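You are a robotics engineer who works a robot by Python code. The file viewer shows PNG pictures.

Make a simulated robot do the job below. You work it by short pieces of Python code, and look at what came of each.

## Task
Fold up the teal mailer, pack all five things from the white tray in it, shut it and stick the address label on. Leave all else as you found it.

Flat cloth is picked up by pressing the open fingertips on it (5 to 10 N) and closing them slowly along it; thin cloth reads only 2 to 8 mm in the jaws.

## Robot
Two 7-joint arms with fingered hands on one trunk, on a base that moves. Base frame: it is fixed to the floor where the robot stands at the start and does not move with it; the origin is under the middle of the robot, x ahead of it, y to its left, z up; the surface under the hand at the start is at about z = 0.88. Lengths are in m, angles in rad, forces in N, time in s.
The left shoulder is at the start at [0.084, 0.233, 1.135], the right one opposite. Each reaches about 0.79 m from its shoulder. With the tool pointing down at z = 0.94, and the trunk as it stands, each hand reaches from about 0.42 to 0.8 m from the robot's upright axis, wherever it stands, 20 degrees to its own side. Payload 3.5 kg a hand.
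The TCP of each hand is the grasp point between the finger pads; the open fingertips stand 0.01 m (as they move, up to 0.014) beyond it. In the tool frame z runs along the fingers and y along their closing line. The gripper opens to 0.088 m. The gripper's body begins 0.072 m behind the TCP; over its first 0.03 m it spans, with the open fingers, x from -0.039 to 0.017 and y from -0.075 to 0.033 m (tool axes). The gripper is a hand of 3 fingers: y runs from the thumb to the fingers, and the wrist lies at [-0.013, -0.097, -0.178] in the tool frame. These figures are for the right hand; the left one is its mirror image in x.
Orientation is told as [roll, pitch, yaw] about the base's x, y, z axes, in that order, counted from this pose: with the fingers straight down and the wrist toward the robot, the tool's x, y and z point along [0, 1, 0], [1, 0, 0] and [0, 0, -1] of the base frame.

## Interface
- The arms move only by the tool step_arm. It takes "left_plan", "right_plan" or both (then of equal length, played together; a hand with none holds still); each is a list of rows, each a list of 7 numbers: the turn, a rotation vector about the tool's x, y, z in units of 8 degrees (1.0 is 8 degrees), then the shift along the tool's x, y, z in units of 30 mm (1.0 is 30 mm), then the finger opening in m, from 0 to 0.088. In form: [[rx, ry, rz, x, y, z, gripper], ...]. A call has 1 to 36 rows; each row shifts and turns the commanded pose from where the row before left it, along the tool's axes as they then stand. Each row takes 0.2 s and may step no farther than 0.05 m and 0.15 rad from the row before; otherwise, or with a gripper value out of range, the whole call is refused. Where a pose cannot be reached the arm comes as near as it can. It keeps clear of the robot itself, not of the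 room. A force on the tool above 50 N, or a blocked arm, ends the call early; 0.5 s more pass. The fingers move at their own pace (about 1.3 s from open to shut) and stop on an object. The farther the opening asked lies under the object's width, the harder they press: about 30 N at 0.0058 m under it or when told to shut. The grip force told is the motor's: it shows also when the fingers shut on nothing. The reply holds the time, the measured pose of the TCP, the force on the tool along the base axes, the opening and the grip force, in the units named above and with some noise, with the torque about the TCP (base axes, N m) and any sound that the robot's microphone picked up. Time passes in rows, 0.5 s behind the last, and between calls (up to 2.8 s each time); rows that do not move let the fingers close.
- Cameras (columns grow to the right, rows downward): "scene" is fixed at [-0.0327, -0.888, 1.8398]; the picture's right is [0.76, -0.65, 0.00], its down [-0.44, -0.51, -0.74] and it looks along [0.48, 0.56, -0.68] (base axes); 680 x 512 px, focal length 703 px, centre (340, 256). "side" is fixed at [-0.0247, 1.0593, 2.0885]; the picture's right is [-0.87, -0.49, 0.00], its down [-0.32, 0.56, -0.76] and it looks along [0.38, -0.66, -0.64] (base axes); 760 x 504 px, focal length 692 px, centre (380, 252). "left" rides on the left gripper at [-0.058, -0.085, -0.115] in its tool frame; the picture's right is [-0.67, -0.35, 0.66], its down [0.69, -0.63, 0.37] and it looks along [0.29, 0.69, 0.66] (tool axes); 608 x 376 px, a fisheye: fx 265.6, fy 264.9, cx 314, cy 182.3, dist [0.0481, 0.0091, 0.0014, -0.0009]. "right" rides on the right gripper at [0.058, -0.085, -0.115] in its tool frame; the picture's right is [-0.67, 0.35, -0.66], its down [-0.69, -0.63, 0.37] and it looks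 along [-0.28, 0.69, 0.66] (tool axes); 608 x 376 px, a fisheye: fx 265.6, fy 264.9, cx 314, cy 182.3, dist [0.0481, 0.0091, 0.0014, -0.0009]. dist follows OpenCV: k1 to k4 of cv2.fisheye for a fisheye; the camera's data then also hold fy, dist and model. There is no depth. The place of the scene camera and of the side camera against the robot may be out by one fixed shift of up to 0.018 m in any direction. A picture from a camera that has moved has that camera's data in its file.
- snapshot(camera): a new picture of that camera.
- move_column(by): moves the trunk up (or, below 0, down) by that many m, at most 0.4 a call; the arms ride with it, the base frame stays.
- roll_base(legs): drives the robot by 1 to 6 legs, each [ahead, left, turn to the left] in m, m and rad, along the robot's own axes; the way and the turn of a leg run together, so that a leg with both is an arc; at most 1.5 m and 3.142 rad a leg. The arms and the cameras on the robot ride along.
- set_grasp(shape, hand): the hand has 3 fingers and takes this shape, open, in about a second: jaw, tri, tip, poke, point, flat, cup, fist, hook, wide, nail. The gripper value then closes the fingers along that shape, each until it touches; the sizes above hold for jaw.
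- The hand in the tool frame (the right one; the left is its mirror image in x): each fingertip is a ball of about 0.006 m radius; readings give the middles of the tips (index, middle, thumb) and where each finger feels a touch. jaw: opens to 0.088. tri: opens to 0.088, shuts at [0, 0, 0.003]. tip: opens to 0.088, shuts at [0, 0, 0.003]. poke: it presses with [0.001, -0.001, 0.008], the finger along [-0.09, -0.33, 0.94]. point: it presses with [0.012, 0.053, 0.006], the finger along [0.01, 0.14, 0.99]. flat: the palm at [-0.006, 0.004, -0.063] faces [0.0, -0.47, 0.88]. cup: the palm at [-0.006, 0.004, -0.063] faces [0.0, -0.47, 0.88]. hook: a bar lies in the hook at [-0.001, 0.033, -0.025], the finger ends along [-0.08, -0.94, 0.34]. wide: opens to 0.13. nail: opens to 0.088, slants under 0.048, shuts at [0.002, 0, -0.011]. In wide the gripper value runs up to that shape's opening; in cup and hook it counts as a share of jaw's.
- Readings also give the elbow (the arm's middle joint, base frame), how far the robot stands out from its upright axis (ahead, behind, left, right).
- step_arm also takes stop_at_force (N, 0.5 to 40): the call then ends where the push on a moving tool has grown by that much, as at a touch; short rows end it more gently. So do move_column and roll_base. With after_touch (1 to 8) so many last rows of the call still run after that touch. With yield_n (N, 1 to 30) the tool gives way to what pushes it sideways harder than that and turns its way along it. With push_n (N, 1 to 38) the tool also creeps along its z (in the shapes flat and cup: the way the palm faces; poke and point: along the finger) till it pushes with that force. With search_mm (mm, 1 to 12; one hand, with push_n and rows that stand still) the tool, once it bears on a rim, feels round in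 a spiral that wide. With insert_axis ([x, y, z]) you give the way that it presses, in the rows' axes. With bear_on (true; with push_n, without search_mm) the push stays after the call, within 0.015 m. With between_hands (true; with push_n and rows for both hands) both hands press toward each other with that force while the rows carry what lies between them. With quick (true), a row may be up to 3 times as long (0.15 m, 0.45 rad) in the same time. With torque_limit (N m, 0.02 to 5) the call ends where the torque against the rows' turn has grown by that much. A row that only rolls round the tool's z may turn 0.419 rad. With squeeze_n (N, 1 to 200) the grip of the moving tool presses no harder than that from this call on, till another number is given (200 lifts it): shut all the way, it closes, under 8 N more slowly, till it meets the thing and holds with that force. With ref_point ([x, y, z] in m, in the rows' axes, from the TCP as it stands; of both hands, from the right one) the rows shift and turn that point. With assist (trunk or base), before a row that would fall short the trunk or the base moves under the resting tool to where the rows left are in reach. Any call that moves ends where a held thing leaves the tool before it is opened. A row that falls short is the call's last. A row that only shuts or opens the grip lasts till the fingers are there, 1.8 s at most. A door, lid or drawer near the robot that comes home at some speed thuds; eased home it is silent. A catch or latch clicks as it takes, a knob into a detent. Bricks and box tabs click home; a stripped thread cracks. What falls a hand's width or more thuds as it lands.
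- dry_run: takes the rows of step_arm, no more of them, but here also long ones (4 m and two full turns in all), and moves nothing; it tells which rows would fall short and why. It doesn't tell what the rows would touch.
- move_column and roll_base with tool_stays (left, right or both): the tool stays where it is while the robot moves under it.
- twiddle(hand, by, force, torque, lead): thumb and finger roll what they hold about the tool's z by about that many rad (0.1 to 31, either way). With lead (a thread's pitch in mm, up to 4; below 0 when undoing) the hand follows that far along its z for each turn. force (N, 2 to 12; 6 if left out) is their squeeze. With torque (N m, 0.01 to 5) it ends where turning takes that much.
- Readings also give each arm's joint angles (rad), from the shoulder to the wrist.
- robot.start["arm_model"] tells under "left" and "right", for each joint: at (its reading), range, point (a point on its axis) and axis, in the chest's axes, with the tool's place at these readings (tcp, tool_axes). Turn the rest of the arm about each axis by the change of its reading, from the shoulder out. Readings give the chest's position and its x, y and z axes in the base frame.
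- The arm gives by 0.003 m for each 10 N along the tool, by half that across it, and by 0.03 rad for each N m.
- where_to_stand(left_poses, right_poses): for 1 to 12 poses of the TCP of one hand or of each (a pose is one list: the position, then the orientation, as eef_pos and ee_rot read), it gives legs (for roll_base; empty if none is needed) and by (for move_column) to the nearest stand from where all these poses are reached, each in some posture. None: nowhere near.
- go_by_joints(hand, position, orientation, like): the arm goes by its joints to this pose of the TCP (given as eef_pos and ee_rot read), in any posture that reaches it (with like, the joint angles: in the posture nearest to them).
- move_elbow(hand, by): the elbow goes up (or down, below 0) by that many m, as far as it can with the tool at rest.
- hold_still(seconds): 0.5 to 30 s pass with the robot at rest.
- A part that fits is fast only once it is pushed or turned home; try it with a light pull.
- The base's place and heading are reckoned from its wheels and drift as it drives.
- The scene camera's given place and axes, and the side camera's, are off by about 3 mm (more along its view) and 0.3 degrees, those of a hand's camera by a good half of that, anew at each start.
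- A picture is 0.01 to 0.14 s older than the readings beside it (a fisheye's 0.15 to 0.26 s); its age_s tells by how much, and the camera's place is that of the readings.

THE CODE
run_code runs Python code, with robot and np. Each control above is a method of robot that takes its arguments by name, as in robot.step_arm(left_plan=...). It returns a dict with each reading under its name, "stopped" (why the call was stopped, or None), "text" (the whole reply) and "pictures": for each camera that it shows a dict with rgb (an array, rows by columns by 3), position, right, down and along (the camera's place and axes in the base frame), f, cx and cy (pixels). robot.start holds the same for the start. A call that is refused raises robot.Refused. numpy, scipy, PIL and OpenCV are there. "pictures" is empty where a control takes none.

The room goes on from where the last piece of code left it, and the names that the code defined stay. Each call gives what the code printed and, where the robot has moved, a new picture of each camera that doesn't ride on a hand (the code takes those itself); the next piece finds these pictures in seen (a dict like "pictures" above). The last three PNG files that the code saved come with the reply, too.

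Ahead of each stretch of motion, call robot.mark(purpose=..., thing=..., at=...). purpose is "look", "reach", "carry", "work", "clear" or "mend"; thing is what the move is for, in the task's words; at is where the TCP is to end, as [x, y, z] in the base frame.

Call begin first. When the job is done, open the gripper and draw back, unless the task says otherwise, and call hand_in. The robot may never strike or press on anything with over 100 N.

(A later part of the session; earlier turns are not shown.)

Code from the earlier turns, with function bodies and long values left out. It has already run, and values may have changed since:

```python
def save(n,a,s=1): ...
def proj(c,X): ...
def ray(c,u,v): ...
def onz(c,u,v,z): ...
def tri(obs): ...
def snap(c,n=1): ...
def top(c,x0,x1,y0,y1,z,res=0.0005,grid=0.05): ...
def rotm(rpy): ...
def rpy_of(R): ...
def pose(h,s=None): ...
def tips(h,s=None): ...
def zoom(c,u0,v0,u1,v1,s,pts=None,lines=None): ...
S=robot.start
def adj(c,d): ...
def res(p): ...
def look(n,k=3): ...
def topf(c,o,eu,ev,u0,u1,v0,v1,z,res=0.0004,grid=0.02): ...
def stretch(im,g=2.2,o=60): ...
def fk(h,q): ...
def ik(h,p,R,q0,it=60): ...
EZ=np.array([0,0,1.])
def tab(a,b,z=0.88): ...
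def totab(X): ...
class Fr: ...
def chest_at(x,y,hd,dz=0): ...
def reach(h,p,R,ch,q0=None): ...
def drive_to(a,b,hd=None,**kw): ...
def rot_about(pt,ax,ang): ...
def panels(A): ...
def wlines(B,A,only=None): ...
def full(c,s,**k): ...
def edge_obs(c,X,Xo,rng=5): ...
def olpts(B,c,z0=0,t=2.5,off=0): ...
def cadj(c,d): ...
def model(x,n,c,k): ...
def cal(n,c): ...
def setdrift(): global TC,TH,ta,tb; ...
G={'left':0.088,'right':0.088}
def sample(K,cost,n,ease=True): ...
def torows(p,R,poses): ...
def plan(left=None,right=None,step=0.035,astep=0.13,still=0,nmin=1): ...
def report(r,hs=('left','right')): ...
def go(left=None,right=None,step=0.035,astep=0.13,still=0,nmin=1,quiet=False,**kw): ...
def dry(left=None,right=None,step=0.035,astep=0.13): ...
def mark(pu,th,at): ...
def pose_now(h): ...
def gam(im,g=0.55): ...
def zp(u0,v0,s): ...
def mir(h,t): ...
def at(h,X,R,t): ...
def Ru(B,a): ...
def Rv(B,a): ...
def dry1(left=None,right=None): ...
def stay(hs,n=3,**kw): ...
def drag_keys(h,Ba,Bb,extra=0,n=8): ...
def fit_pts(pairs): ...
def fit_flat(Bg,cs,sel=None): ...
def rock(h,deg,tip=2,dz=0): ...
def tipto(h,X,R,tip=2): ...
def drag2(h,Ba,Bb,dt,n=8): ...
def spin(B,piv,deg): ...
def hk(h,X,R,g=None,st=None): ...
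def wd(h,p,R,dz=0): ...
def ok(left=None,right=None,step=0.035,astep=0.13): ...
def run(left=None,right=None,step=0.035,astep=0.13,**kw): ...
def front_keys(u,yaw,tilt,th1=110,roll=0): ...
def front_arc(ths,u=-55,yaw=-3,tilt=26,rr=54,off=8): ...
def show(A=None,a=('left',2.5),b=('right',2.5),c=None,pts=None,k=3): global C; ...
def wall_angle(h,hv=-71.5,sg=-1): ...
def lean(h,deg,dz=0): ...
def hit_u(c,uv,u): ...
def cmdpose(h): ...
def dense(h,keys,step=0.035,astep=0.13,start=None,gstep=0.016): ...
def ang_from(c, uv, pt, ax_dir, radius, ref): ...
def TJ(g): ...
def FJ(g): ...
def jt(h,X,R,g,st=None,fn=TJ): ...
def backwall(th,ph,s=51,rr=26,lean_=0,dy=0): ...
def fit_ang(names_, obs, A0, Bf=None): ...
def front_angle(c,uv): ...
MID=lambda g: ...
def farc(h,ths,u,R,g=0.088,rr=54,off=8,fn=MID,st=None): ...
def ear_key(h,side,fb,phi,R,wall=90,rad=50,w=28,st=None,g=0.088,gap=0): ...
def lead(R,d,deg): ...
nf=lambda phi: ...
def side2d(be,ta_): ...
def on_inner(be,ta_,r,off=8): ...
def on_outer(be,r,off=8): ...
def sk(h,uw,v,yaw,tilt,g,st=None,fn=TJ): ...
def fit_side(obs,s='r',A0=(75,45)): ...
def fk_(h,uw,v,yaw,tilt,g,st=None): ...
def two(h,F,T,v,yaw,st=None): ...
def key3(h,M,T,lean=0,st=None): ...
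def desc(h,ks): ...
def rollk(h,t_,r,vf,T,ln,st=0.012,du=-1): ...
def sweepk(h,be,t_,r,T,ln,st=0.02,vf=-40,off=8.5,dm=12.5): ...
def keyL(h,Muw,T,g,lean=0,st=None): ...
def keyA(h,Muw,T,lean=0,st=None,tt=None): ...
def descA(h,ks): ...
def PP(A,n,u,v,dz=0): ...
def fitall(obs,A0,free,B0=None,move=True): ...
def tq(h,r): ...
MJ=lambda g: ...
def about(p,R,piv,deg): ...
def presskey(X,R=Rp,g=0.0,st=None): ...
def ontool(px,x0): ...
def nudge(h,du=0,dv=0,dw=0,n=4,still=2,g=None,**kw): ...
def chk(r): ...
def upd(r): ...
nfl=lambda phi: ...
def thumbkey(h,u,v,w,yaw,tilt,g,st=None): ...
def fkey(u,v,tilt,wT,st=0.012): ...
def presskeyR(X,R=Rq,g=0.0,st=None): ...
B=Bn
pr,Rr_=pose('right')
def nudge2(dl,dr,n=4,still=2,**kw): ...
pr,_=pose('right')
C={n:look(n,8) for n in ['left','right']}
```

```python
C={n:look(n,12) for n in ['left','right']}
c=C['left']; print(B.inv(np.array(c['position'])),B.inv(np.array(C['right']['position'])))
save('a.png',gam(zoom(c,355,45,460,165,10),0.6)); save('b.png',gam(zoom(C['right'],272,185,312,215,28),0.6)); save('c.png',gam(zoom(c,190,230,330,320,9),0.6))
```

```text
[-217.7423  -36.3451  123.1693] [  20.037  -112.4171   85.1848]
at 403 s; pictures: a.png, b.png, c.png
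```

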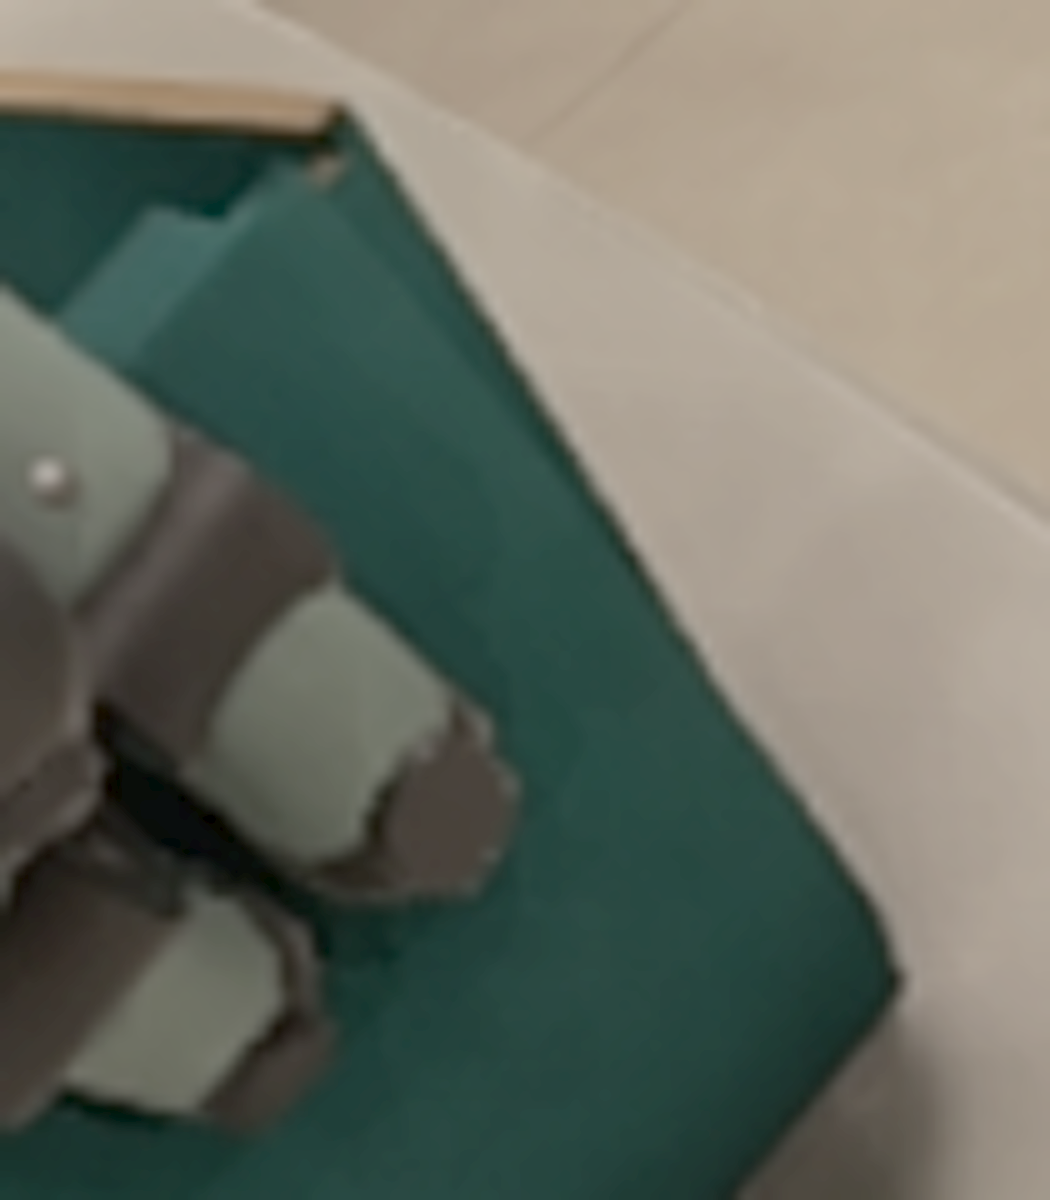

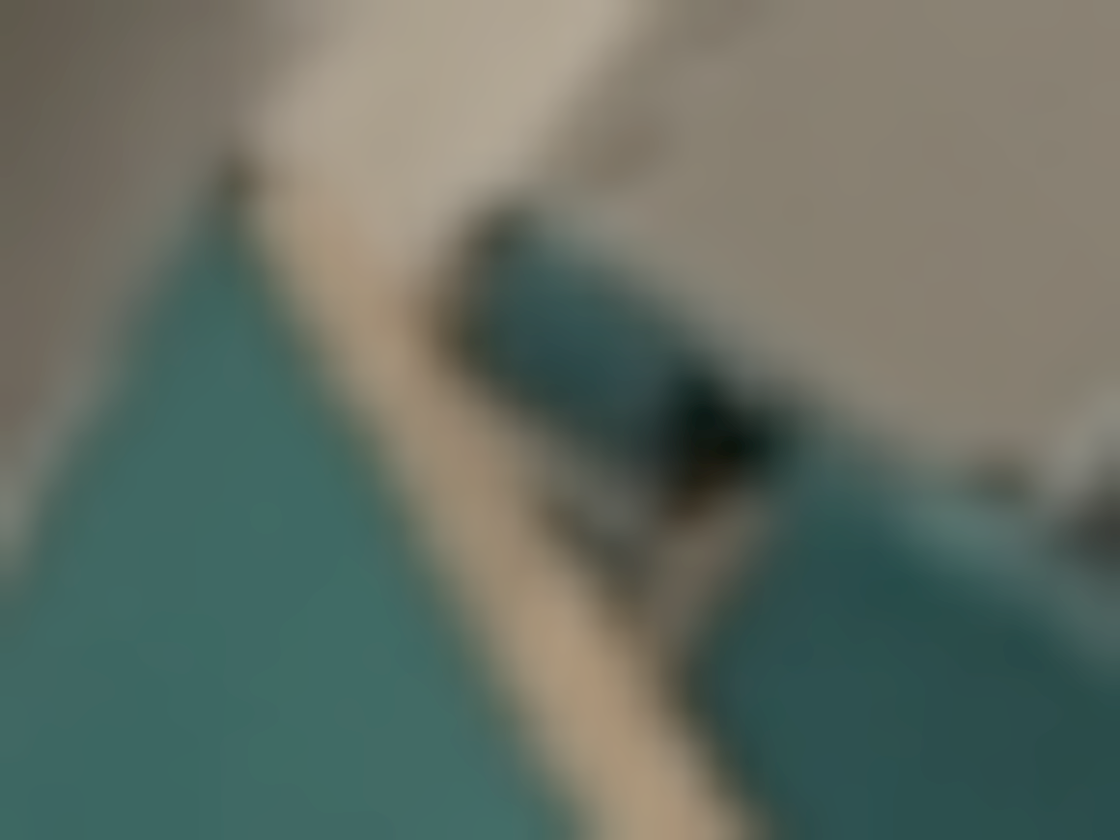

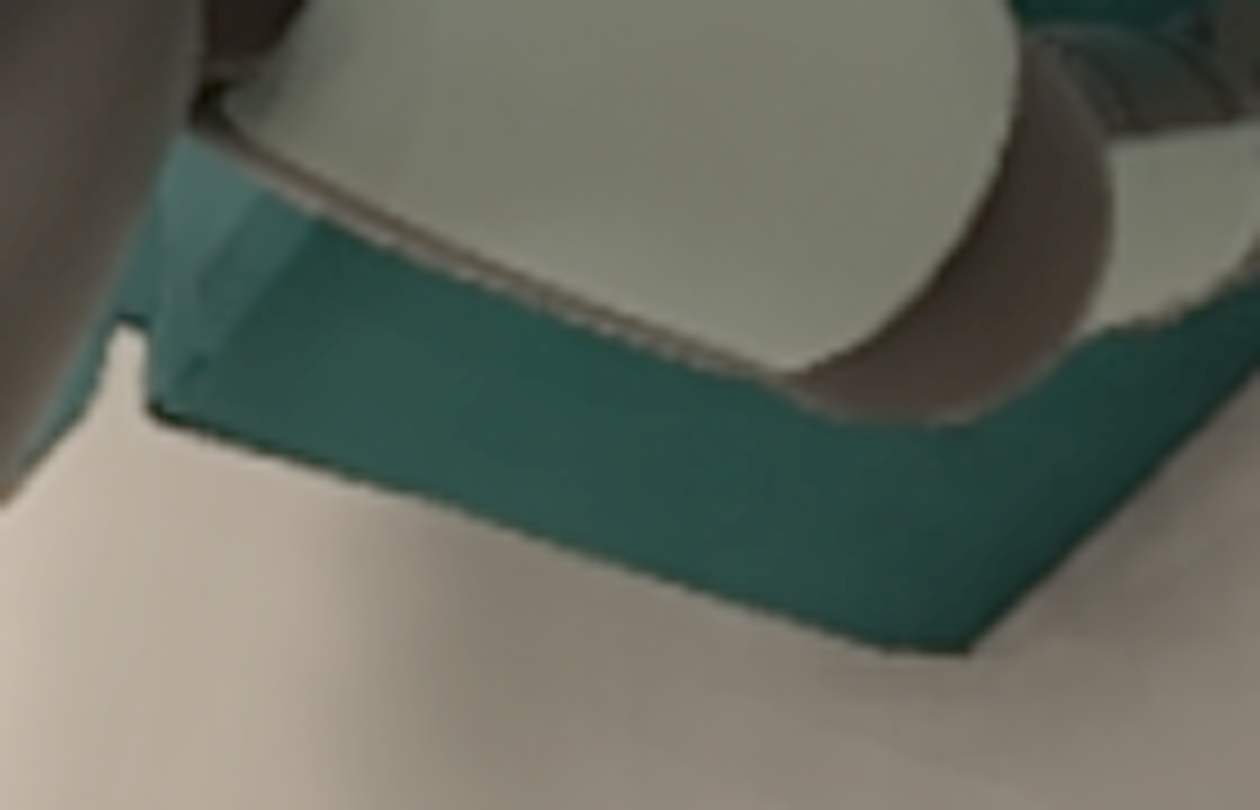

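```python
za=zp(355,45,10); zb=zp(272,185,28); zc=zp(190,230,9); cl,cr=C['left'],C['right']
for nm,a_,b_ in [('outer top inner-face corner',(280,160),(510,205)),('strip inner top corner',(155,207),(800,405)),('front wall outer corner',(345,103),(228,160))]:
    X=tri([(cl,*za(*a_)),(cr,*zb(*b_))]); print(nm,B.inv(X[0]).round(1),X[1:])
print('bottom front',B.inv(onz(cl,*za(903,982),0.881)),'bottom back',B.inv(onz(cl,*zc(968,652),0.881)))
print('top front outer',B.inv(onz(cl,*za(300,175),0.949)),'strip outer',B.inv(onz(cl,*za(228,222),0.9505)),'strip inner',B.inv(onz(cl,*za(155,207),0.9505)))
print('top back',B.inv(onz(cl,*zc(165,412),0.949)))
for q in [(315,222),(268,195),(185,130),(205,275)]: print(q,B.inv(onz(cl,*zc(*q),0.949)))
print(B.inv(tips('right')).round(1),B.inv(tips('left')).round(1))
```

```text
outer top inner-face corner [-101.4  -74.6   68. ] ([0.001, 0.001],)
strip inner top corner [-95.2 -70.3  68.6] ([0.0008, 0.0008],)
front wall outer corner [-99.5 -79.8  66.5] ([0.001, 0.001],)
bottom front [-103.2444  -74.0651    1.    ] bottom back [-108.6027   70.5503    1.    ]
top front outer [-106.3741  -74.2591   69.    ] strip outer [-107.1299  -69.8662   70.5   ] strip inner [-99.9595 -69.8013  70.5   ]
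top back [-109.7507   72.1429   69.    ]
(315, 222) [-109.3405   52.7159   69.    ]
(268, 195) [-101.6692   58.48     69.    ]
(185, 130) [-83.6575  70.7057  69.    ]
(205, 275) [-101.6997   66.9096   69.    ]
[[-115.5  -53.2   49.1]
 [-112.2  -40.1   45.8]
 [-126.8  -40.4   76.7]] [[ -97.2    5.9   25. ]
 [ -96.2   19.3   26.5]
 [-116.    13.5   24.2]]
at 403 s; pictures: none, as the robot has not moved
```

```python
pl_,_=pose('left'); mark('work','teal mailer: press the inner wall out against the ears',pl_)
r=stay(['left'],4,squeeze_n=200); report(r,['right']); print(tq('left',r),tq('right',r))
print(robot.snapshot(camera='left')['text'])
C={n:look(n,8) for n in ['left','right']}
save('a.png',gam(zoom(C['left'],355,45,460,165,10),0.6)); save('b.png',gam(zoom(C['right'],272,185,312,215,28),0.6))
```

```text
left tcp [-109.1   13.9   24.3] yaw -95.4 tilt 11.3 roll 0.1 F [5.  0.7 0.9] g 0.0094 30.1 tips [[-97.0, 9.1, 23.3], [-97.0, 21.1, 23.8], [-114.2, 13.4, 22.8]]
  | left_mean force: [0.38, -5.15, 1.2]
  | left_touch: [[-0.0046, 0.009, 0.0028], [0.0087, 0.0081, 0.0017], [0.0003, -0.001, 0.0003]]
  | right_mean force: [-5.32, 12.91, 30.05]
  | right_touch: [-, [-0.0092, -0.0087, -0.0028], -]
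  | left joints allow a turn about the tool's z of: [4.712, -3.142]
right tcp [-117.   -48.3   51.6] yaw 76.1 tilt 42.3 roll 13.4 F [-12.4  -5.9  29.4] g 0.0 30.7 tips [[-115.4, -53.2, 49.1], [-112.0, -40.1, 45.7], [-127.3, -40.7, 77.5]]
  | left_mean force: [0.38, -5.15, 1.2]
  | left_touch: [[-0.0046, 0.009, 0.0028], [0.0087, 0.0081, 0.0017], [0.0003, -0.001, 0.0003]]
  | right_mean force: [-5.32, 12.91, 30.05]
  | right_touch: [-, [-0.0092, -0.0087, -0.0028], -]
  | left joints allow a turn about the tool's z of: [4.712, -3.142]
(array([5.1, 0.7, 1.2]), array([-0.01, -0.05,  0.  ])) (array([-12.6,  -6.1,  30. ]), array([ 0.13, -0.65, -0.1 ]))
taken
at 404 s; pictures: scene, side, a.png, b.png
```

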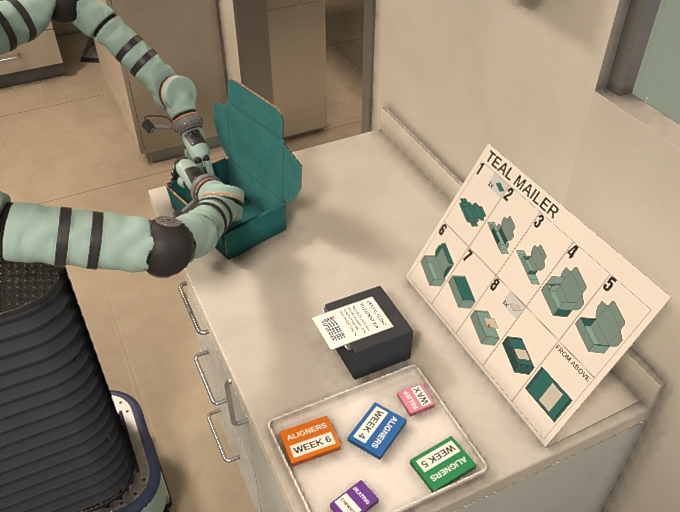

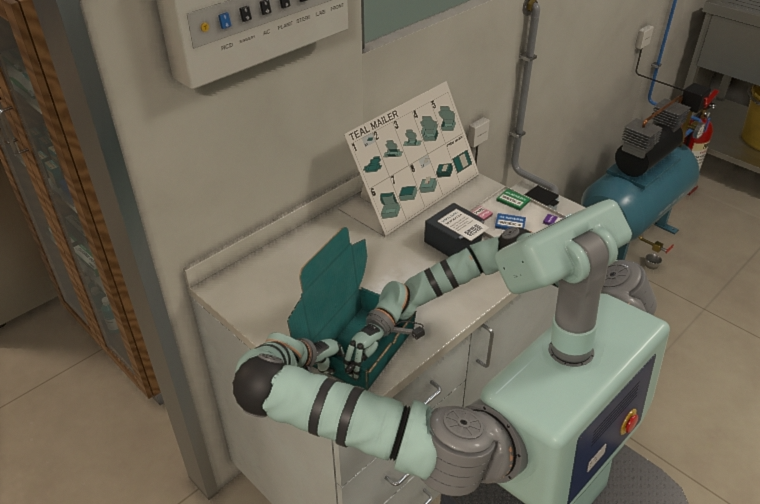

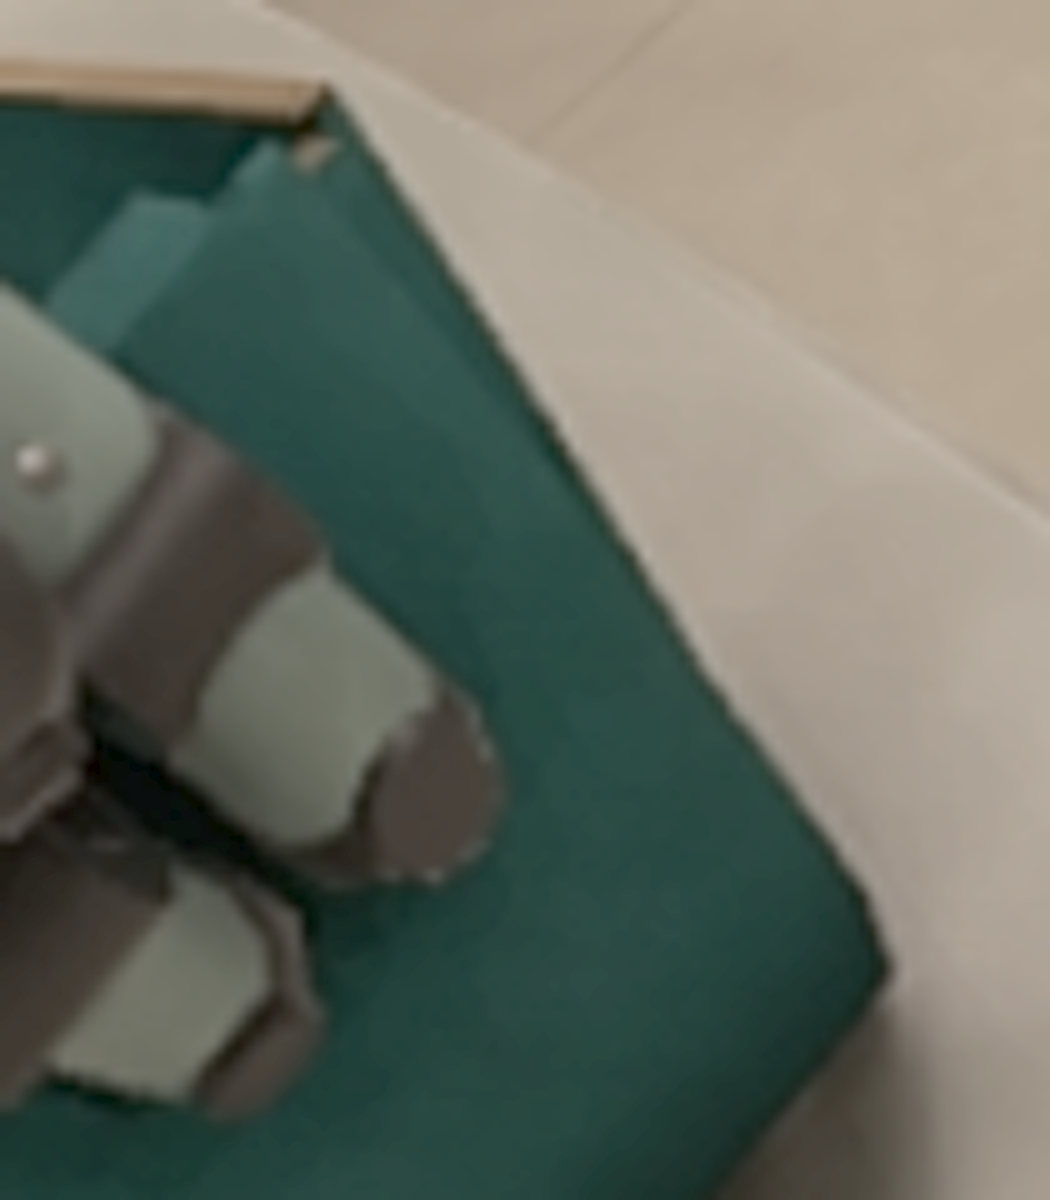

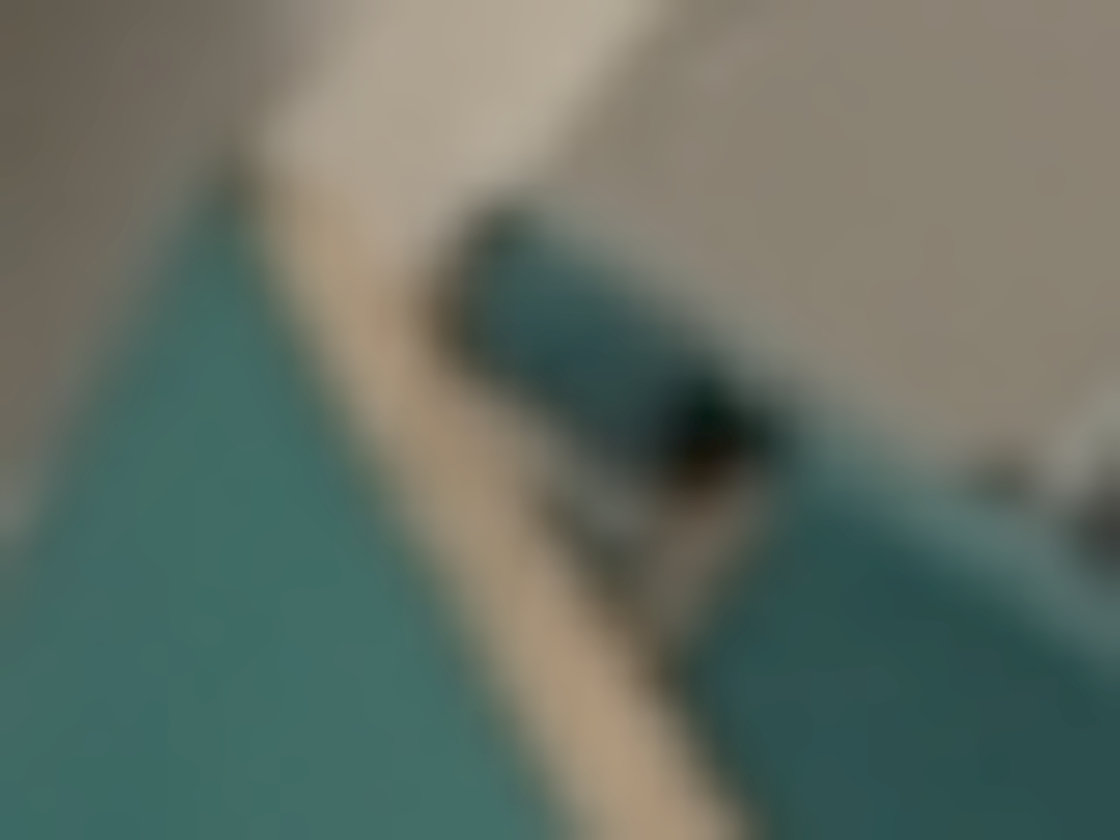

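```python
pl_,_=pose('left'); mark('work','teal mailer: press the left inner wall down',pl_-0.004*EZ)
r=nudge('left',1,0,-7,n=5)
C={n:look(n,8) for n in ['left','right']}
save('a.png',gam(zoom(C['left'],345,35,450,155,10),0.6)); save('b.png',gam(zoom(C['right'],272,185,312,215,28),0.6))
```

```text
left tcp [-109.2   13.4   24.7] yaw -95.4 tilt 11.5 roll 0.3 F [-0.9  0.4 13.5] g 0.0094 29.8 tips [[-98.0, 7.0, 24.1], [-98.6, 20.4, 24.7], [-114.2, 12.9, 23.2]]
right tcp [-116.9  -48.3   51.6] yaw 76.1 tilt 42.3 roll 13.4 F [-10.4  -2.9  28.6] g 0.0 30.3 tips [[-115.3, -53.2, 49.1], [-111.9, -40.1, 45.7], [-127.2, -40.7, 77.5]]
  | left_mean force: [1.49, -0.11, 13.29]
  | left_touch: [[-0.0045, 0.0101, 0.0032], [0.0084, 0.0072, 0.0021], [-0.0017, -0.0011, -0.0004]]
  | right_mean force: [-2.93, 10.78, 28.51]
  | right_touch: [-, [-0.0088, -0.0092, -0.0029], -]
  | left joints allow a turn about the tool's z of: [4.712, -3.142]
(array([ 0. ,  1.5, 13.3]), array([-0.04, -0.07,  0.06])) (array([-10.6,  -3.6,  28.5]), array([ 0.12, -0.5 , -0.12]))
at 406 s; pictures: scene, side, a.png, b.png
```

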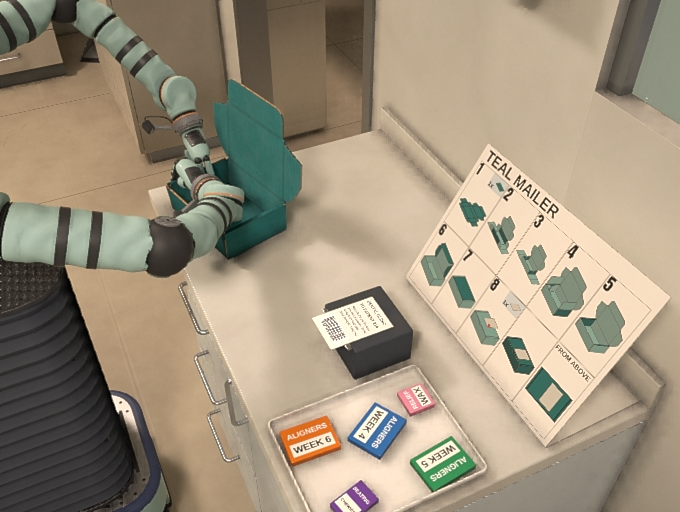

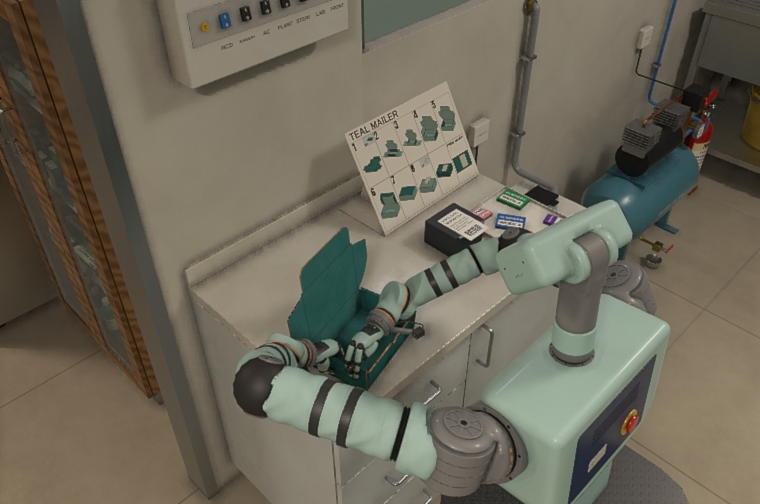

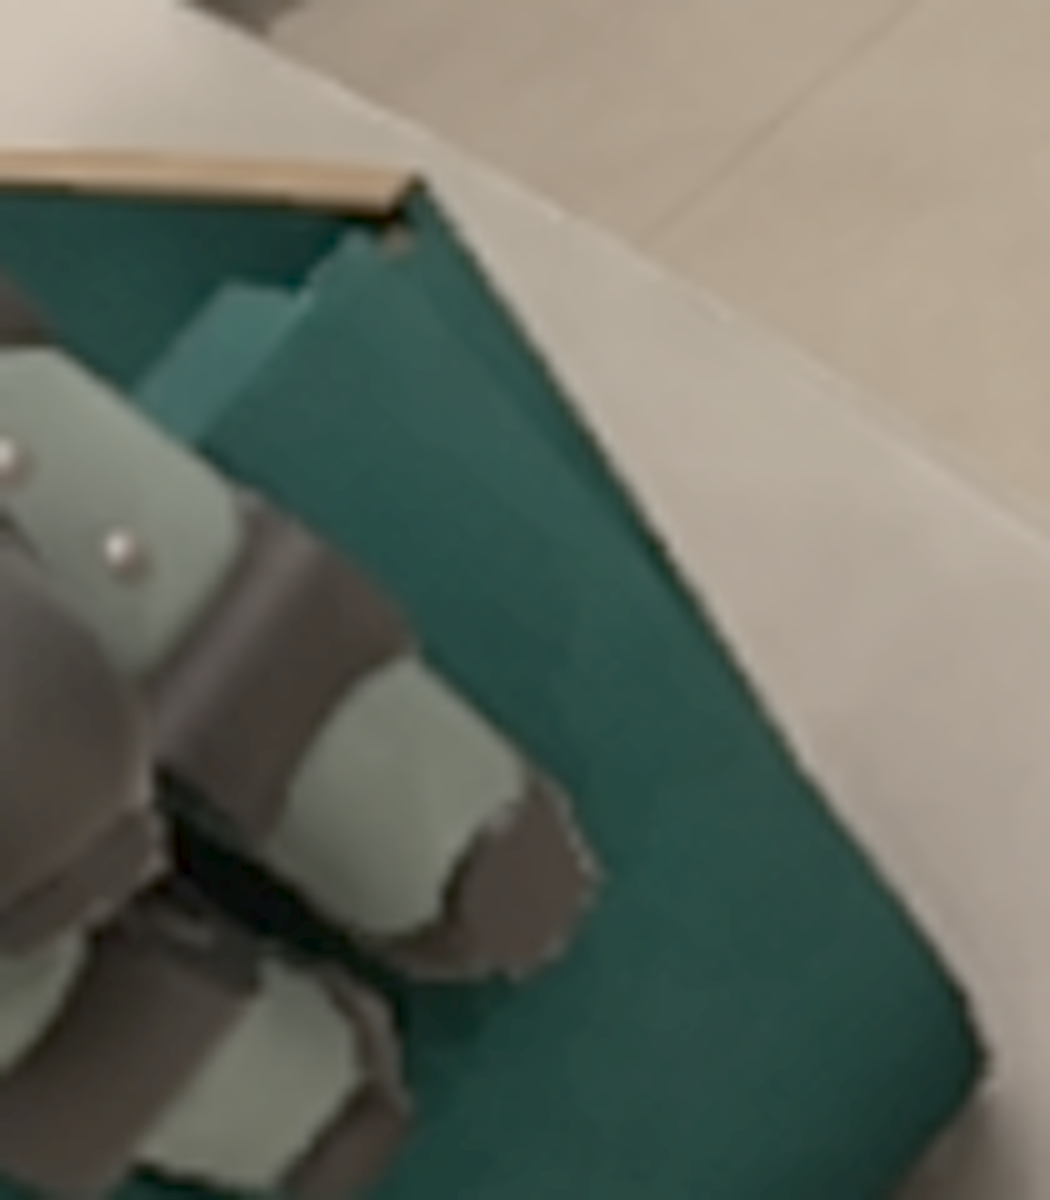

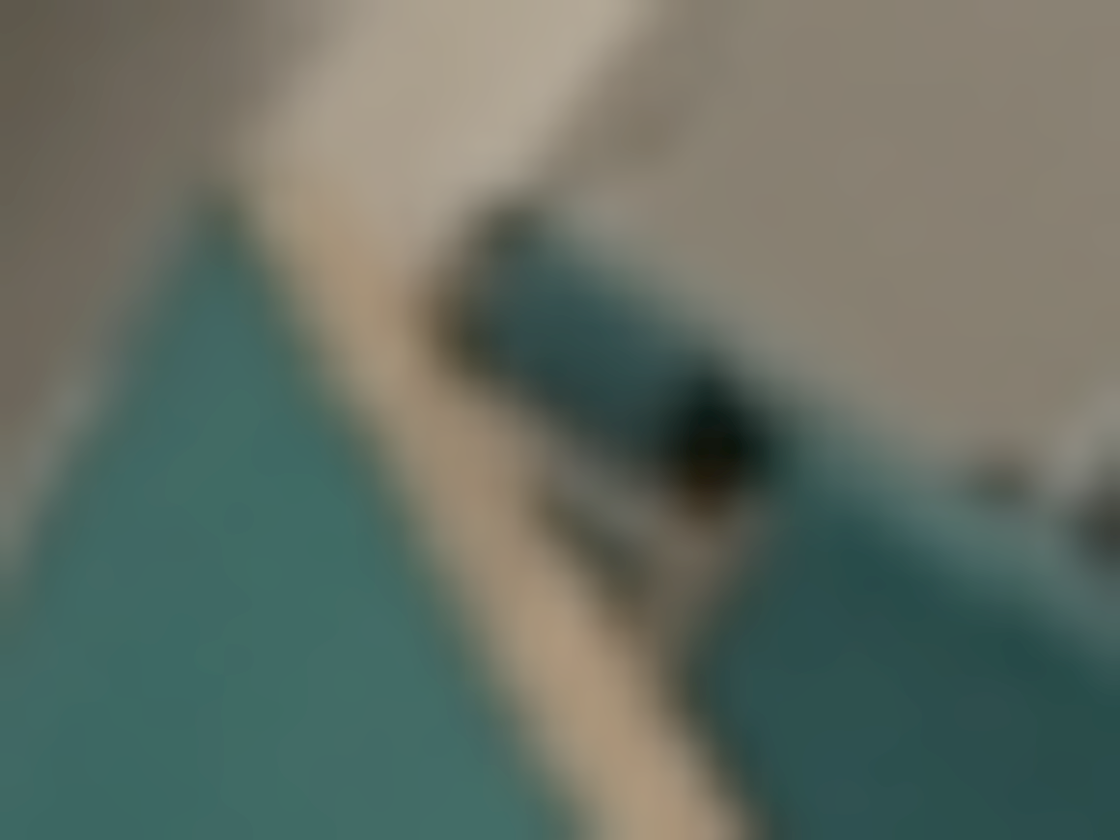

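```python
pl_,_=pose('left'); mark('work','teal mailer: press the left inner wall down',pl_-0.004*EZ)
r=nudge('left',-1,0,-7,n=5)
C={n:look(n,8) for n in ['left','right']}
save('a.png',gam(zoom(C['left'],345,35,450,155,10),0.6)); save('b.png',gam(zoom(C['right'],272,185,312,215,28),0.6))
```

```text
left tcp [-108.7   12.5   23.9] yaw -95.3 tilt 11.5 roll 0.3 F [ 2.2  2.  23.5] g 0.01 30.2 tips [[-96.9, 5.8, 22.7], [-96.8, 19.2, 24.1], [-113.2, 11.8, 24.1]]
right tcp [-116.8  -48.3   51.6] yaw 76.1 tilt 42.5 roll 13.6 F [-11.4  -1.4  28.1] g 0.0 30.3 tips [[-115.2, -53.3, 49.1], [-111.9, -40.2, 45.7], [-127.0, -40.8, 77.5]]
  | left_mean force: [1.89, -1.33, 24.38]
  | left_touch: [[-0.0046, 0.0091, 0.0036], [0.0082, 0.0084, 0.0022], [-0.0007, -0.0001, -0.0001]]
  | right_mean force: [-0.96, 11.32, 27.24]
  | right_touch: [-, [-0.0091, -0.0092, -0.0028], -]
  | left joints allow a turn about the tool's z of: [4.712, -2.269]
(array([ 1.2,  2. , 24.4]), array([-0.02, -0.12,  0.06])) (array([-11.2,  -1.6,  27.2]), array([ 0.06, -0.55, -0.05]))
at 407 s; pictures: scene, side, a.png, b.png
```

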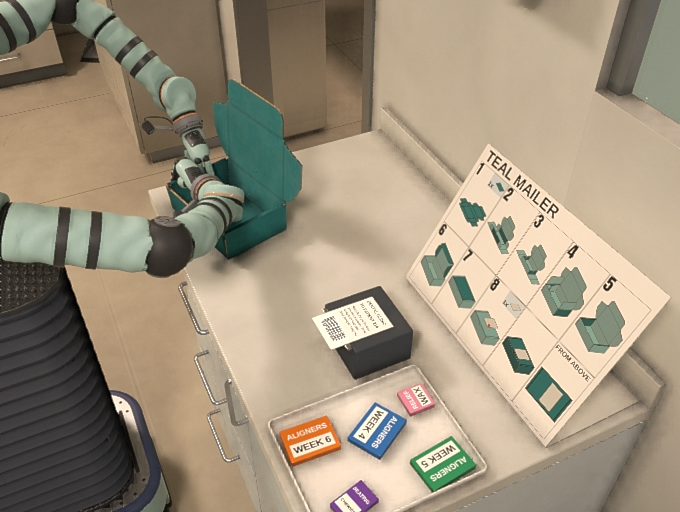

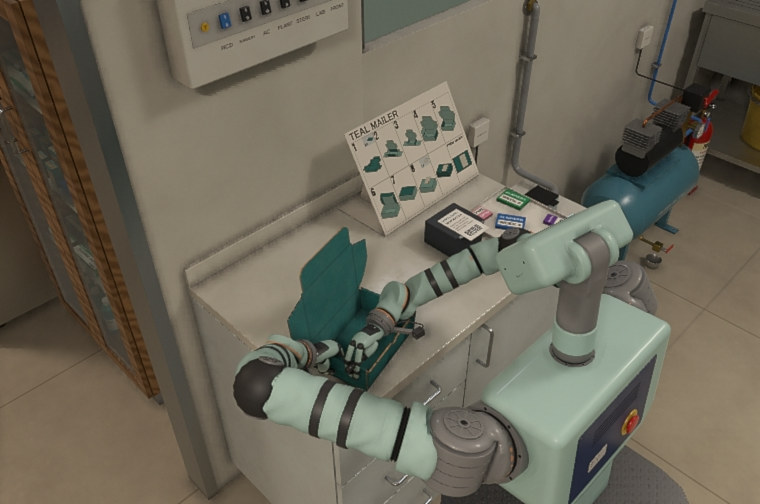

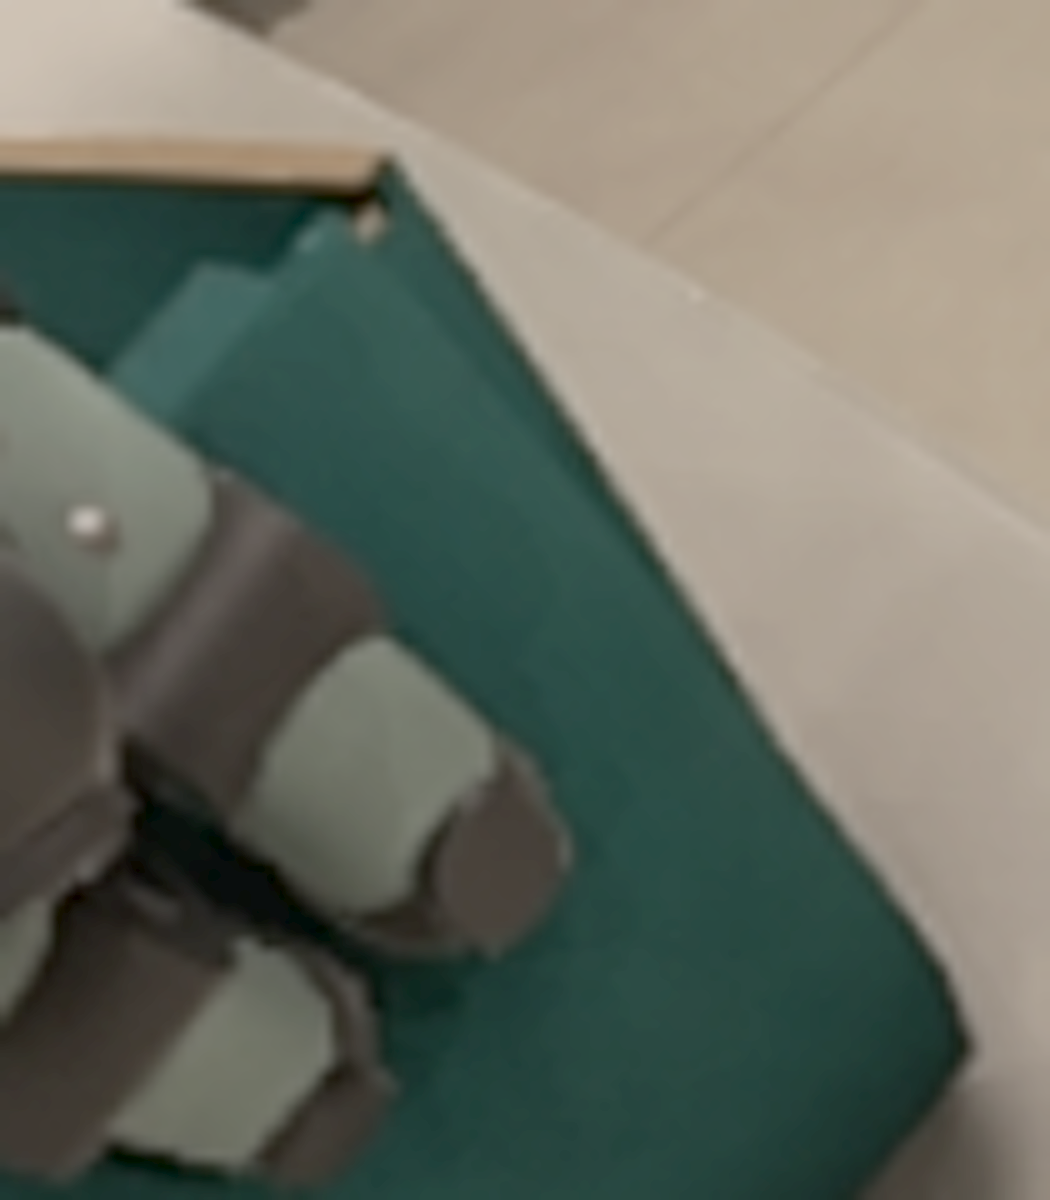

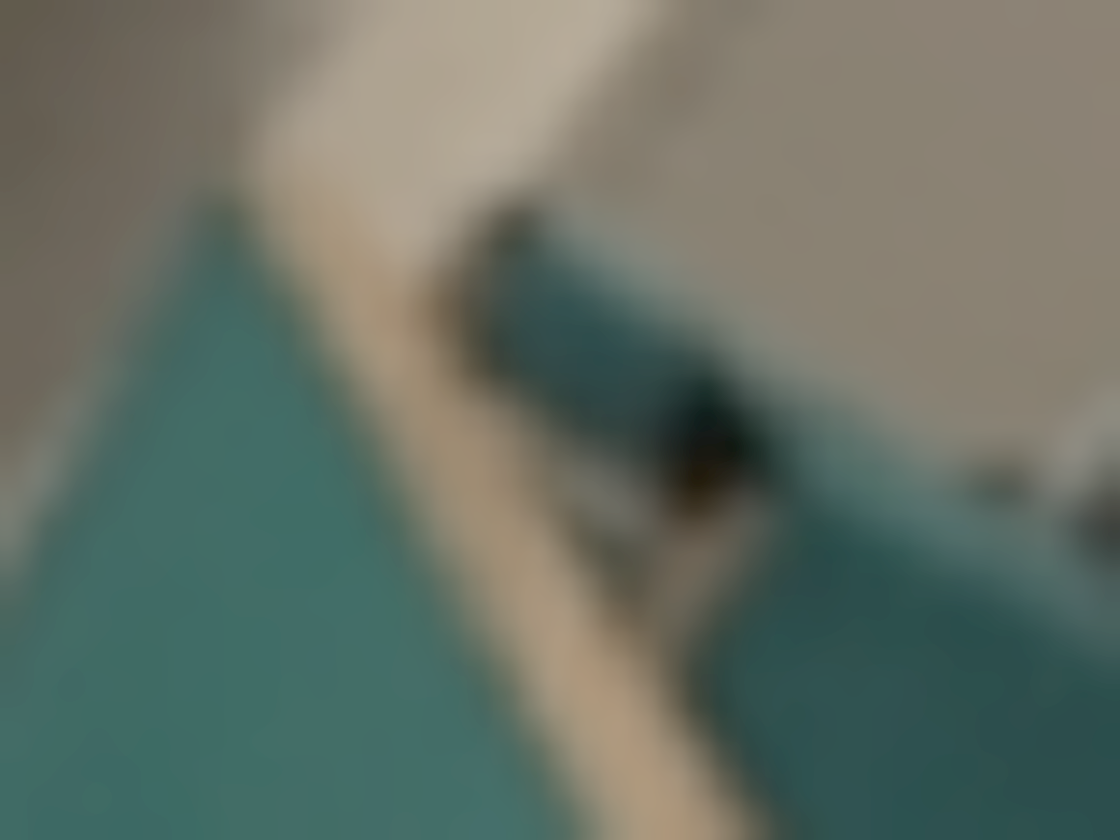

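```python
pl_,_=pose('left'); mark('work','teal mailer: press the left inner wall down',pl_)
r=nudge('left',0,0,11,n=4,still=4,squeeze_n=4)
C={n:look(n,8) for n in ['left','right']}
save('a.png',gam(zoom(C['left'],345,35,450,155,10),0.6)); save('b.png',gam(zoom(C['right'],272,185,312,215,28),0.6))
```

```text
left tcp [-110.9   13.5   25.7] yaw -95.3 tilt 11.2 roll 0.2 F [ 5.2 -0.7  1.9] g 0.011 4.0 tips [[-97.9, 7.5, 24.8], [-97.3, 21.4, 25.4], [-116.9, 13.9, 23.9]]
right tcp [-116.7  -48.1   51.5] yaw 76.0 tilt 42.4 roll 13.5 F [-12.3  -5.8  28.2] g 0.0 30.2 tips [[-115.0, -53.1, 49.0], [-111.6, -40.0, 45.6], [-126.8, -40.6, 77.4]]
  | left_mean force: [-0.27, -5.24, 2.47]
  | left_touch: [[-0.0049, 0.0092, 0.0032], [0.0087, 0.0075, 0.0026], [-0.0005, -0.0006, 0.0028]]
  | right_mean force: [-4.83, 12.53, 28.63]
  | right_touch: [-, [-0.0085, -0.0087, -0.0022], -]
  | left joints allow a turn about the tool's z of: [4.712, -3.142]
(array([5.2, 0. , 2.5]), array([-0.03, -0.01,  0.01])) (array([-12.2,  -5.6,  28.6]), array([ 0.13, -0.59, -0.11]))
at 409 s; pictures: scene, side, a.png, b.png
```

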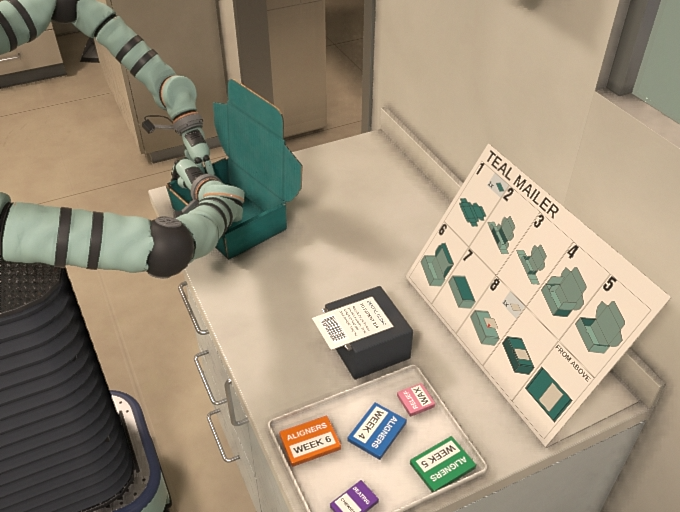

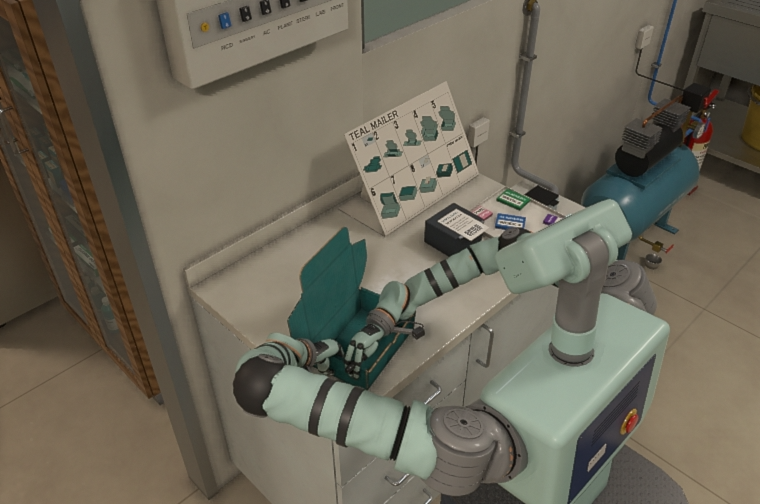

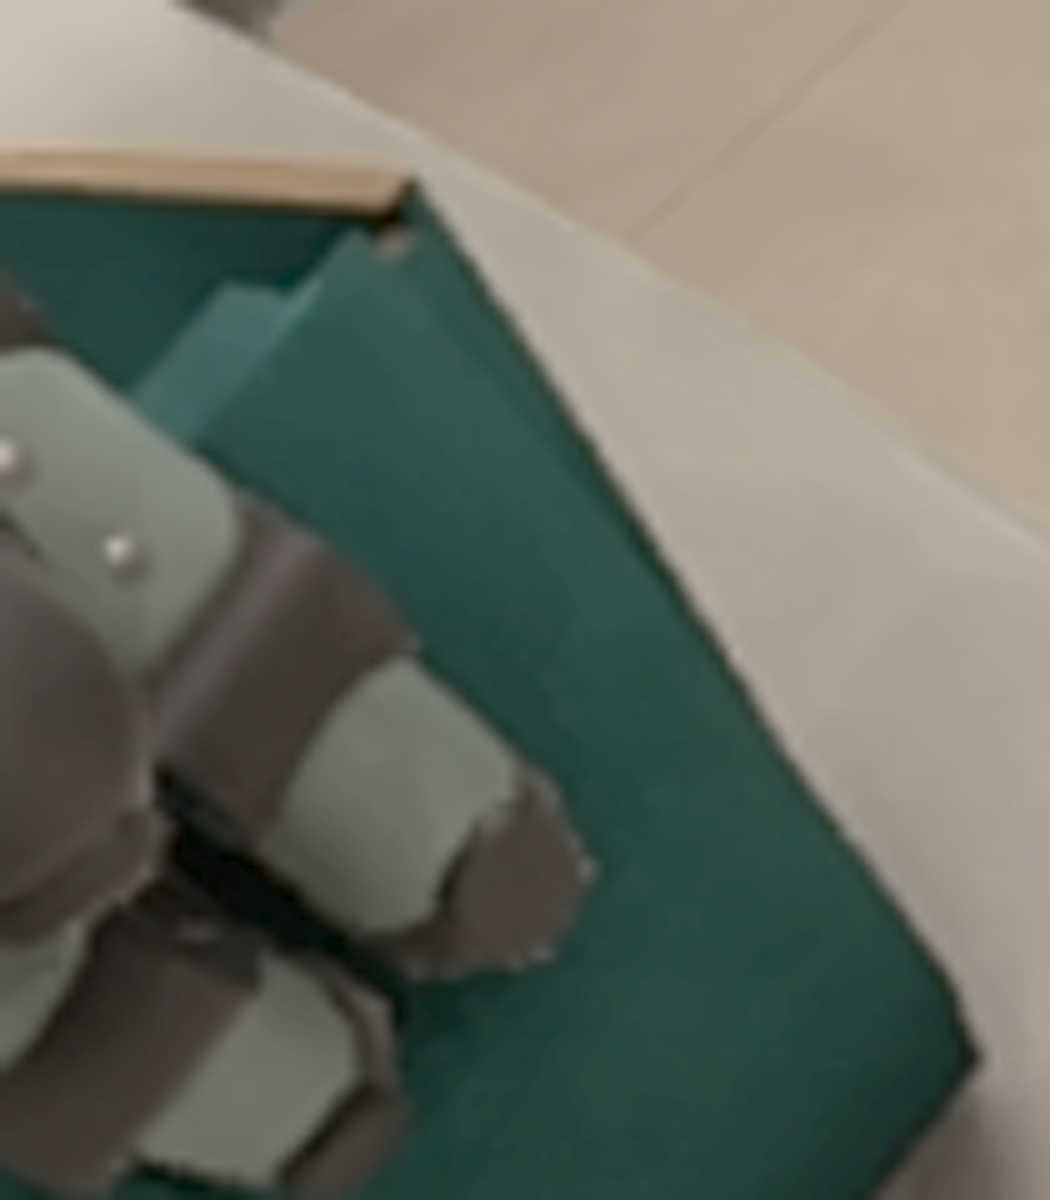

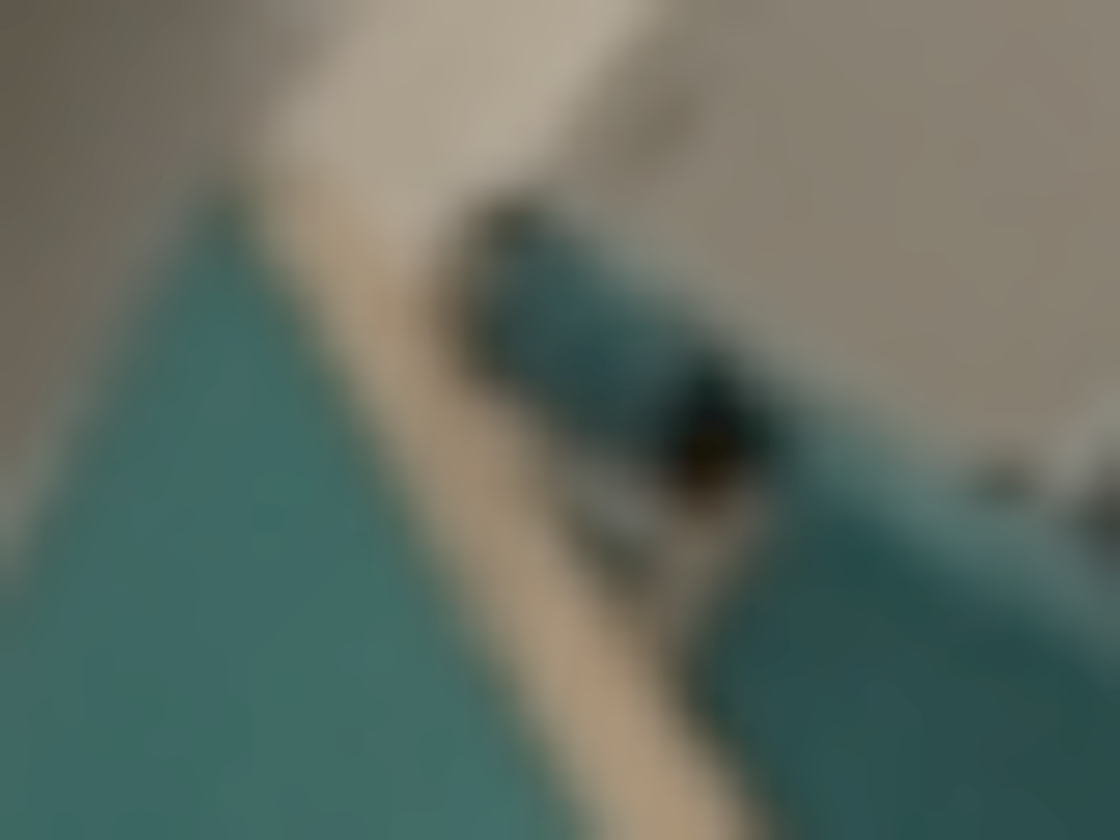

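```python
pr,Rr_=pose('right')
kr=[(pr-0.003*B.u+0.010*EZ,Rr_,0.0,0.008),(pr-0.006*B.u+0.036*EZ,Rr_,0.004,0.02),(B.p(-106,-52,108),B.R(82,26,9),0.02,0.02)]
mark('reach','teal mailer: top of the left side wall',kr[-1][0])
stay(['left'],1,squeeze_n=12)
r=run(right=kr,still=3); report(r,['left']); print(S['right_fingertips'])
show(None,a=('left',2.0),b=('right',2.0),c=None,k=8)
```

```text
left tcp [-110.9   13.5   25.3] yaw -95.3 tilt 11.2 roll 0.2 F [ 5.6 -0.2  2.6] g 0.0103 12.2 tips [[-97.9, 7.5, 24.4], [-97.3, 21.4, 25.0], [-115.5, 13.0, 24.7]]
  | left_mean force: [0.13, -5.35, 2.17]
  | left_touch: [[-0.0041, 0.0107, 0.0023], [0.0092, 0.0084, 0.002], [-0.0004, -0.0001, 0.0014]]
  | right_mean force: [-5.03, 12.04, 28.74]
  | right_touch: [-, [-0.0095, -0.0087, -0.0034], -]
  | left joints allow a turn about the tool's z of: [4.712, -3.142]
right tcp [-101.2  -49.6  101.8] yaw 81.7 tilt 26.3 roll 9.4 F [ 0.2 -0.1  0. ] g 0.0062 0.1 tips [[-98.8, -55.1, 103.4], [-95.2, -41.3, 103.5], [-112.2, -46.8, 121.3]]
  | left_mean force: [-0.03, -1.39, 3.97]
  | left_touch: [[-0.006, 0.0088, 0.0027], [0.0088, 0.0073, 0.0026], [0.0003, -0.0003, 0.001]]
  | right_mean force: [-0.07, 0.11, 0.1]
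  | right joints allow a turn about the tool's z of: [3.142, -6.283]
left tcp [-108.4   14.8   24.5] yaw -95.3 tilt 11.1 roll 0.1 F [2.1 0.4 2.9] g 0.0095 12.4 tips [[-96.8, 8.8, 23.5], [-95.9, 22.8, 24.4], [-113.1, 14.3, 23.9]]
  | left_mean force: [-0.03, -1.39, 3.97]
  | left_touch: [[-0.006, 0.0088, 0.0027], [0.0088, 0.0073, 0.0026], [0.0003, -0.0003, 0.001]]
  | right_mean force: [-0.07, 0.11, 0.1]
  | right joints allow a turn about the tool's z of: [3.142, -6.283]
[[0.0055, -0.0022, -0.002], [-0.0084, -0.0035, -0.0051], [0.0008, 0.0187, -0.0125]]
at 417 s; pictures: scene, side, a.png, b.png
```

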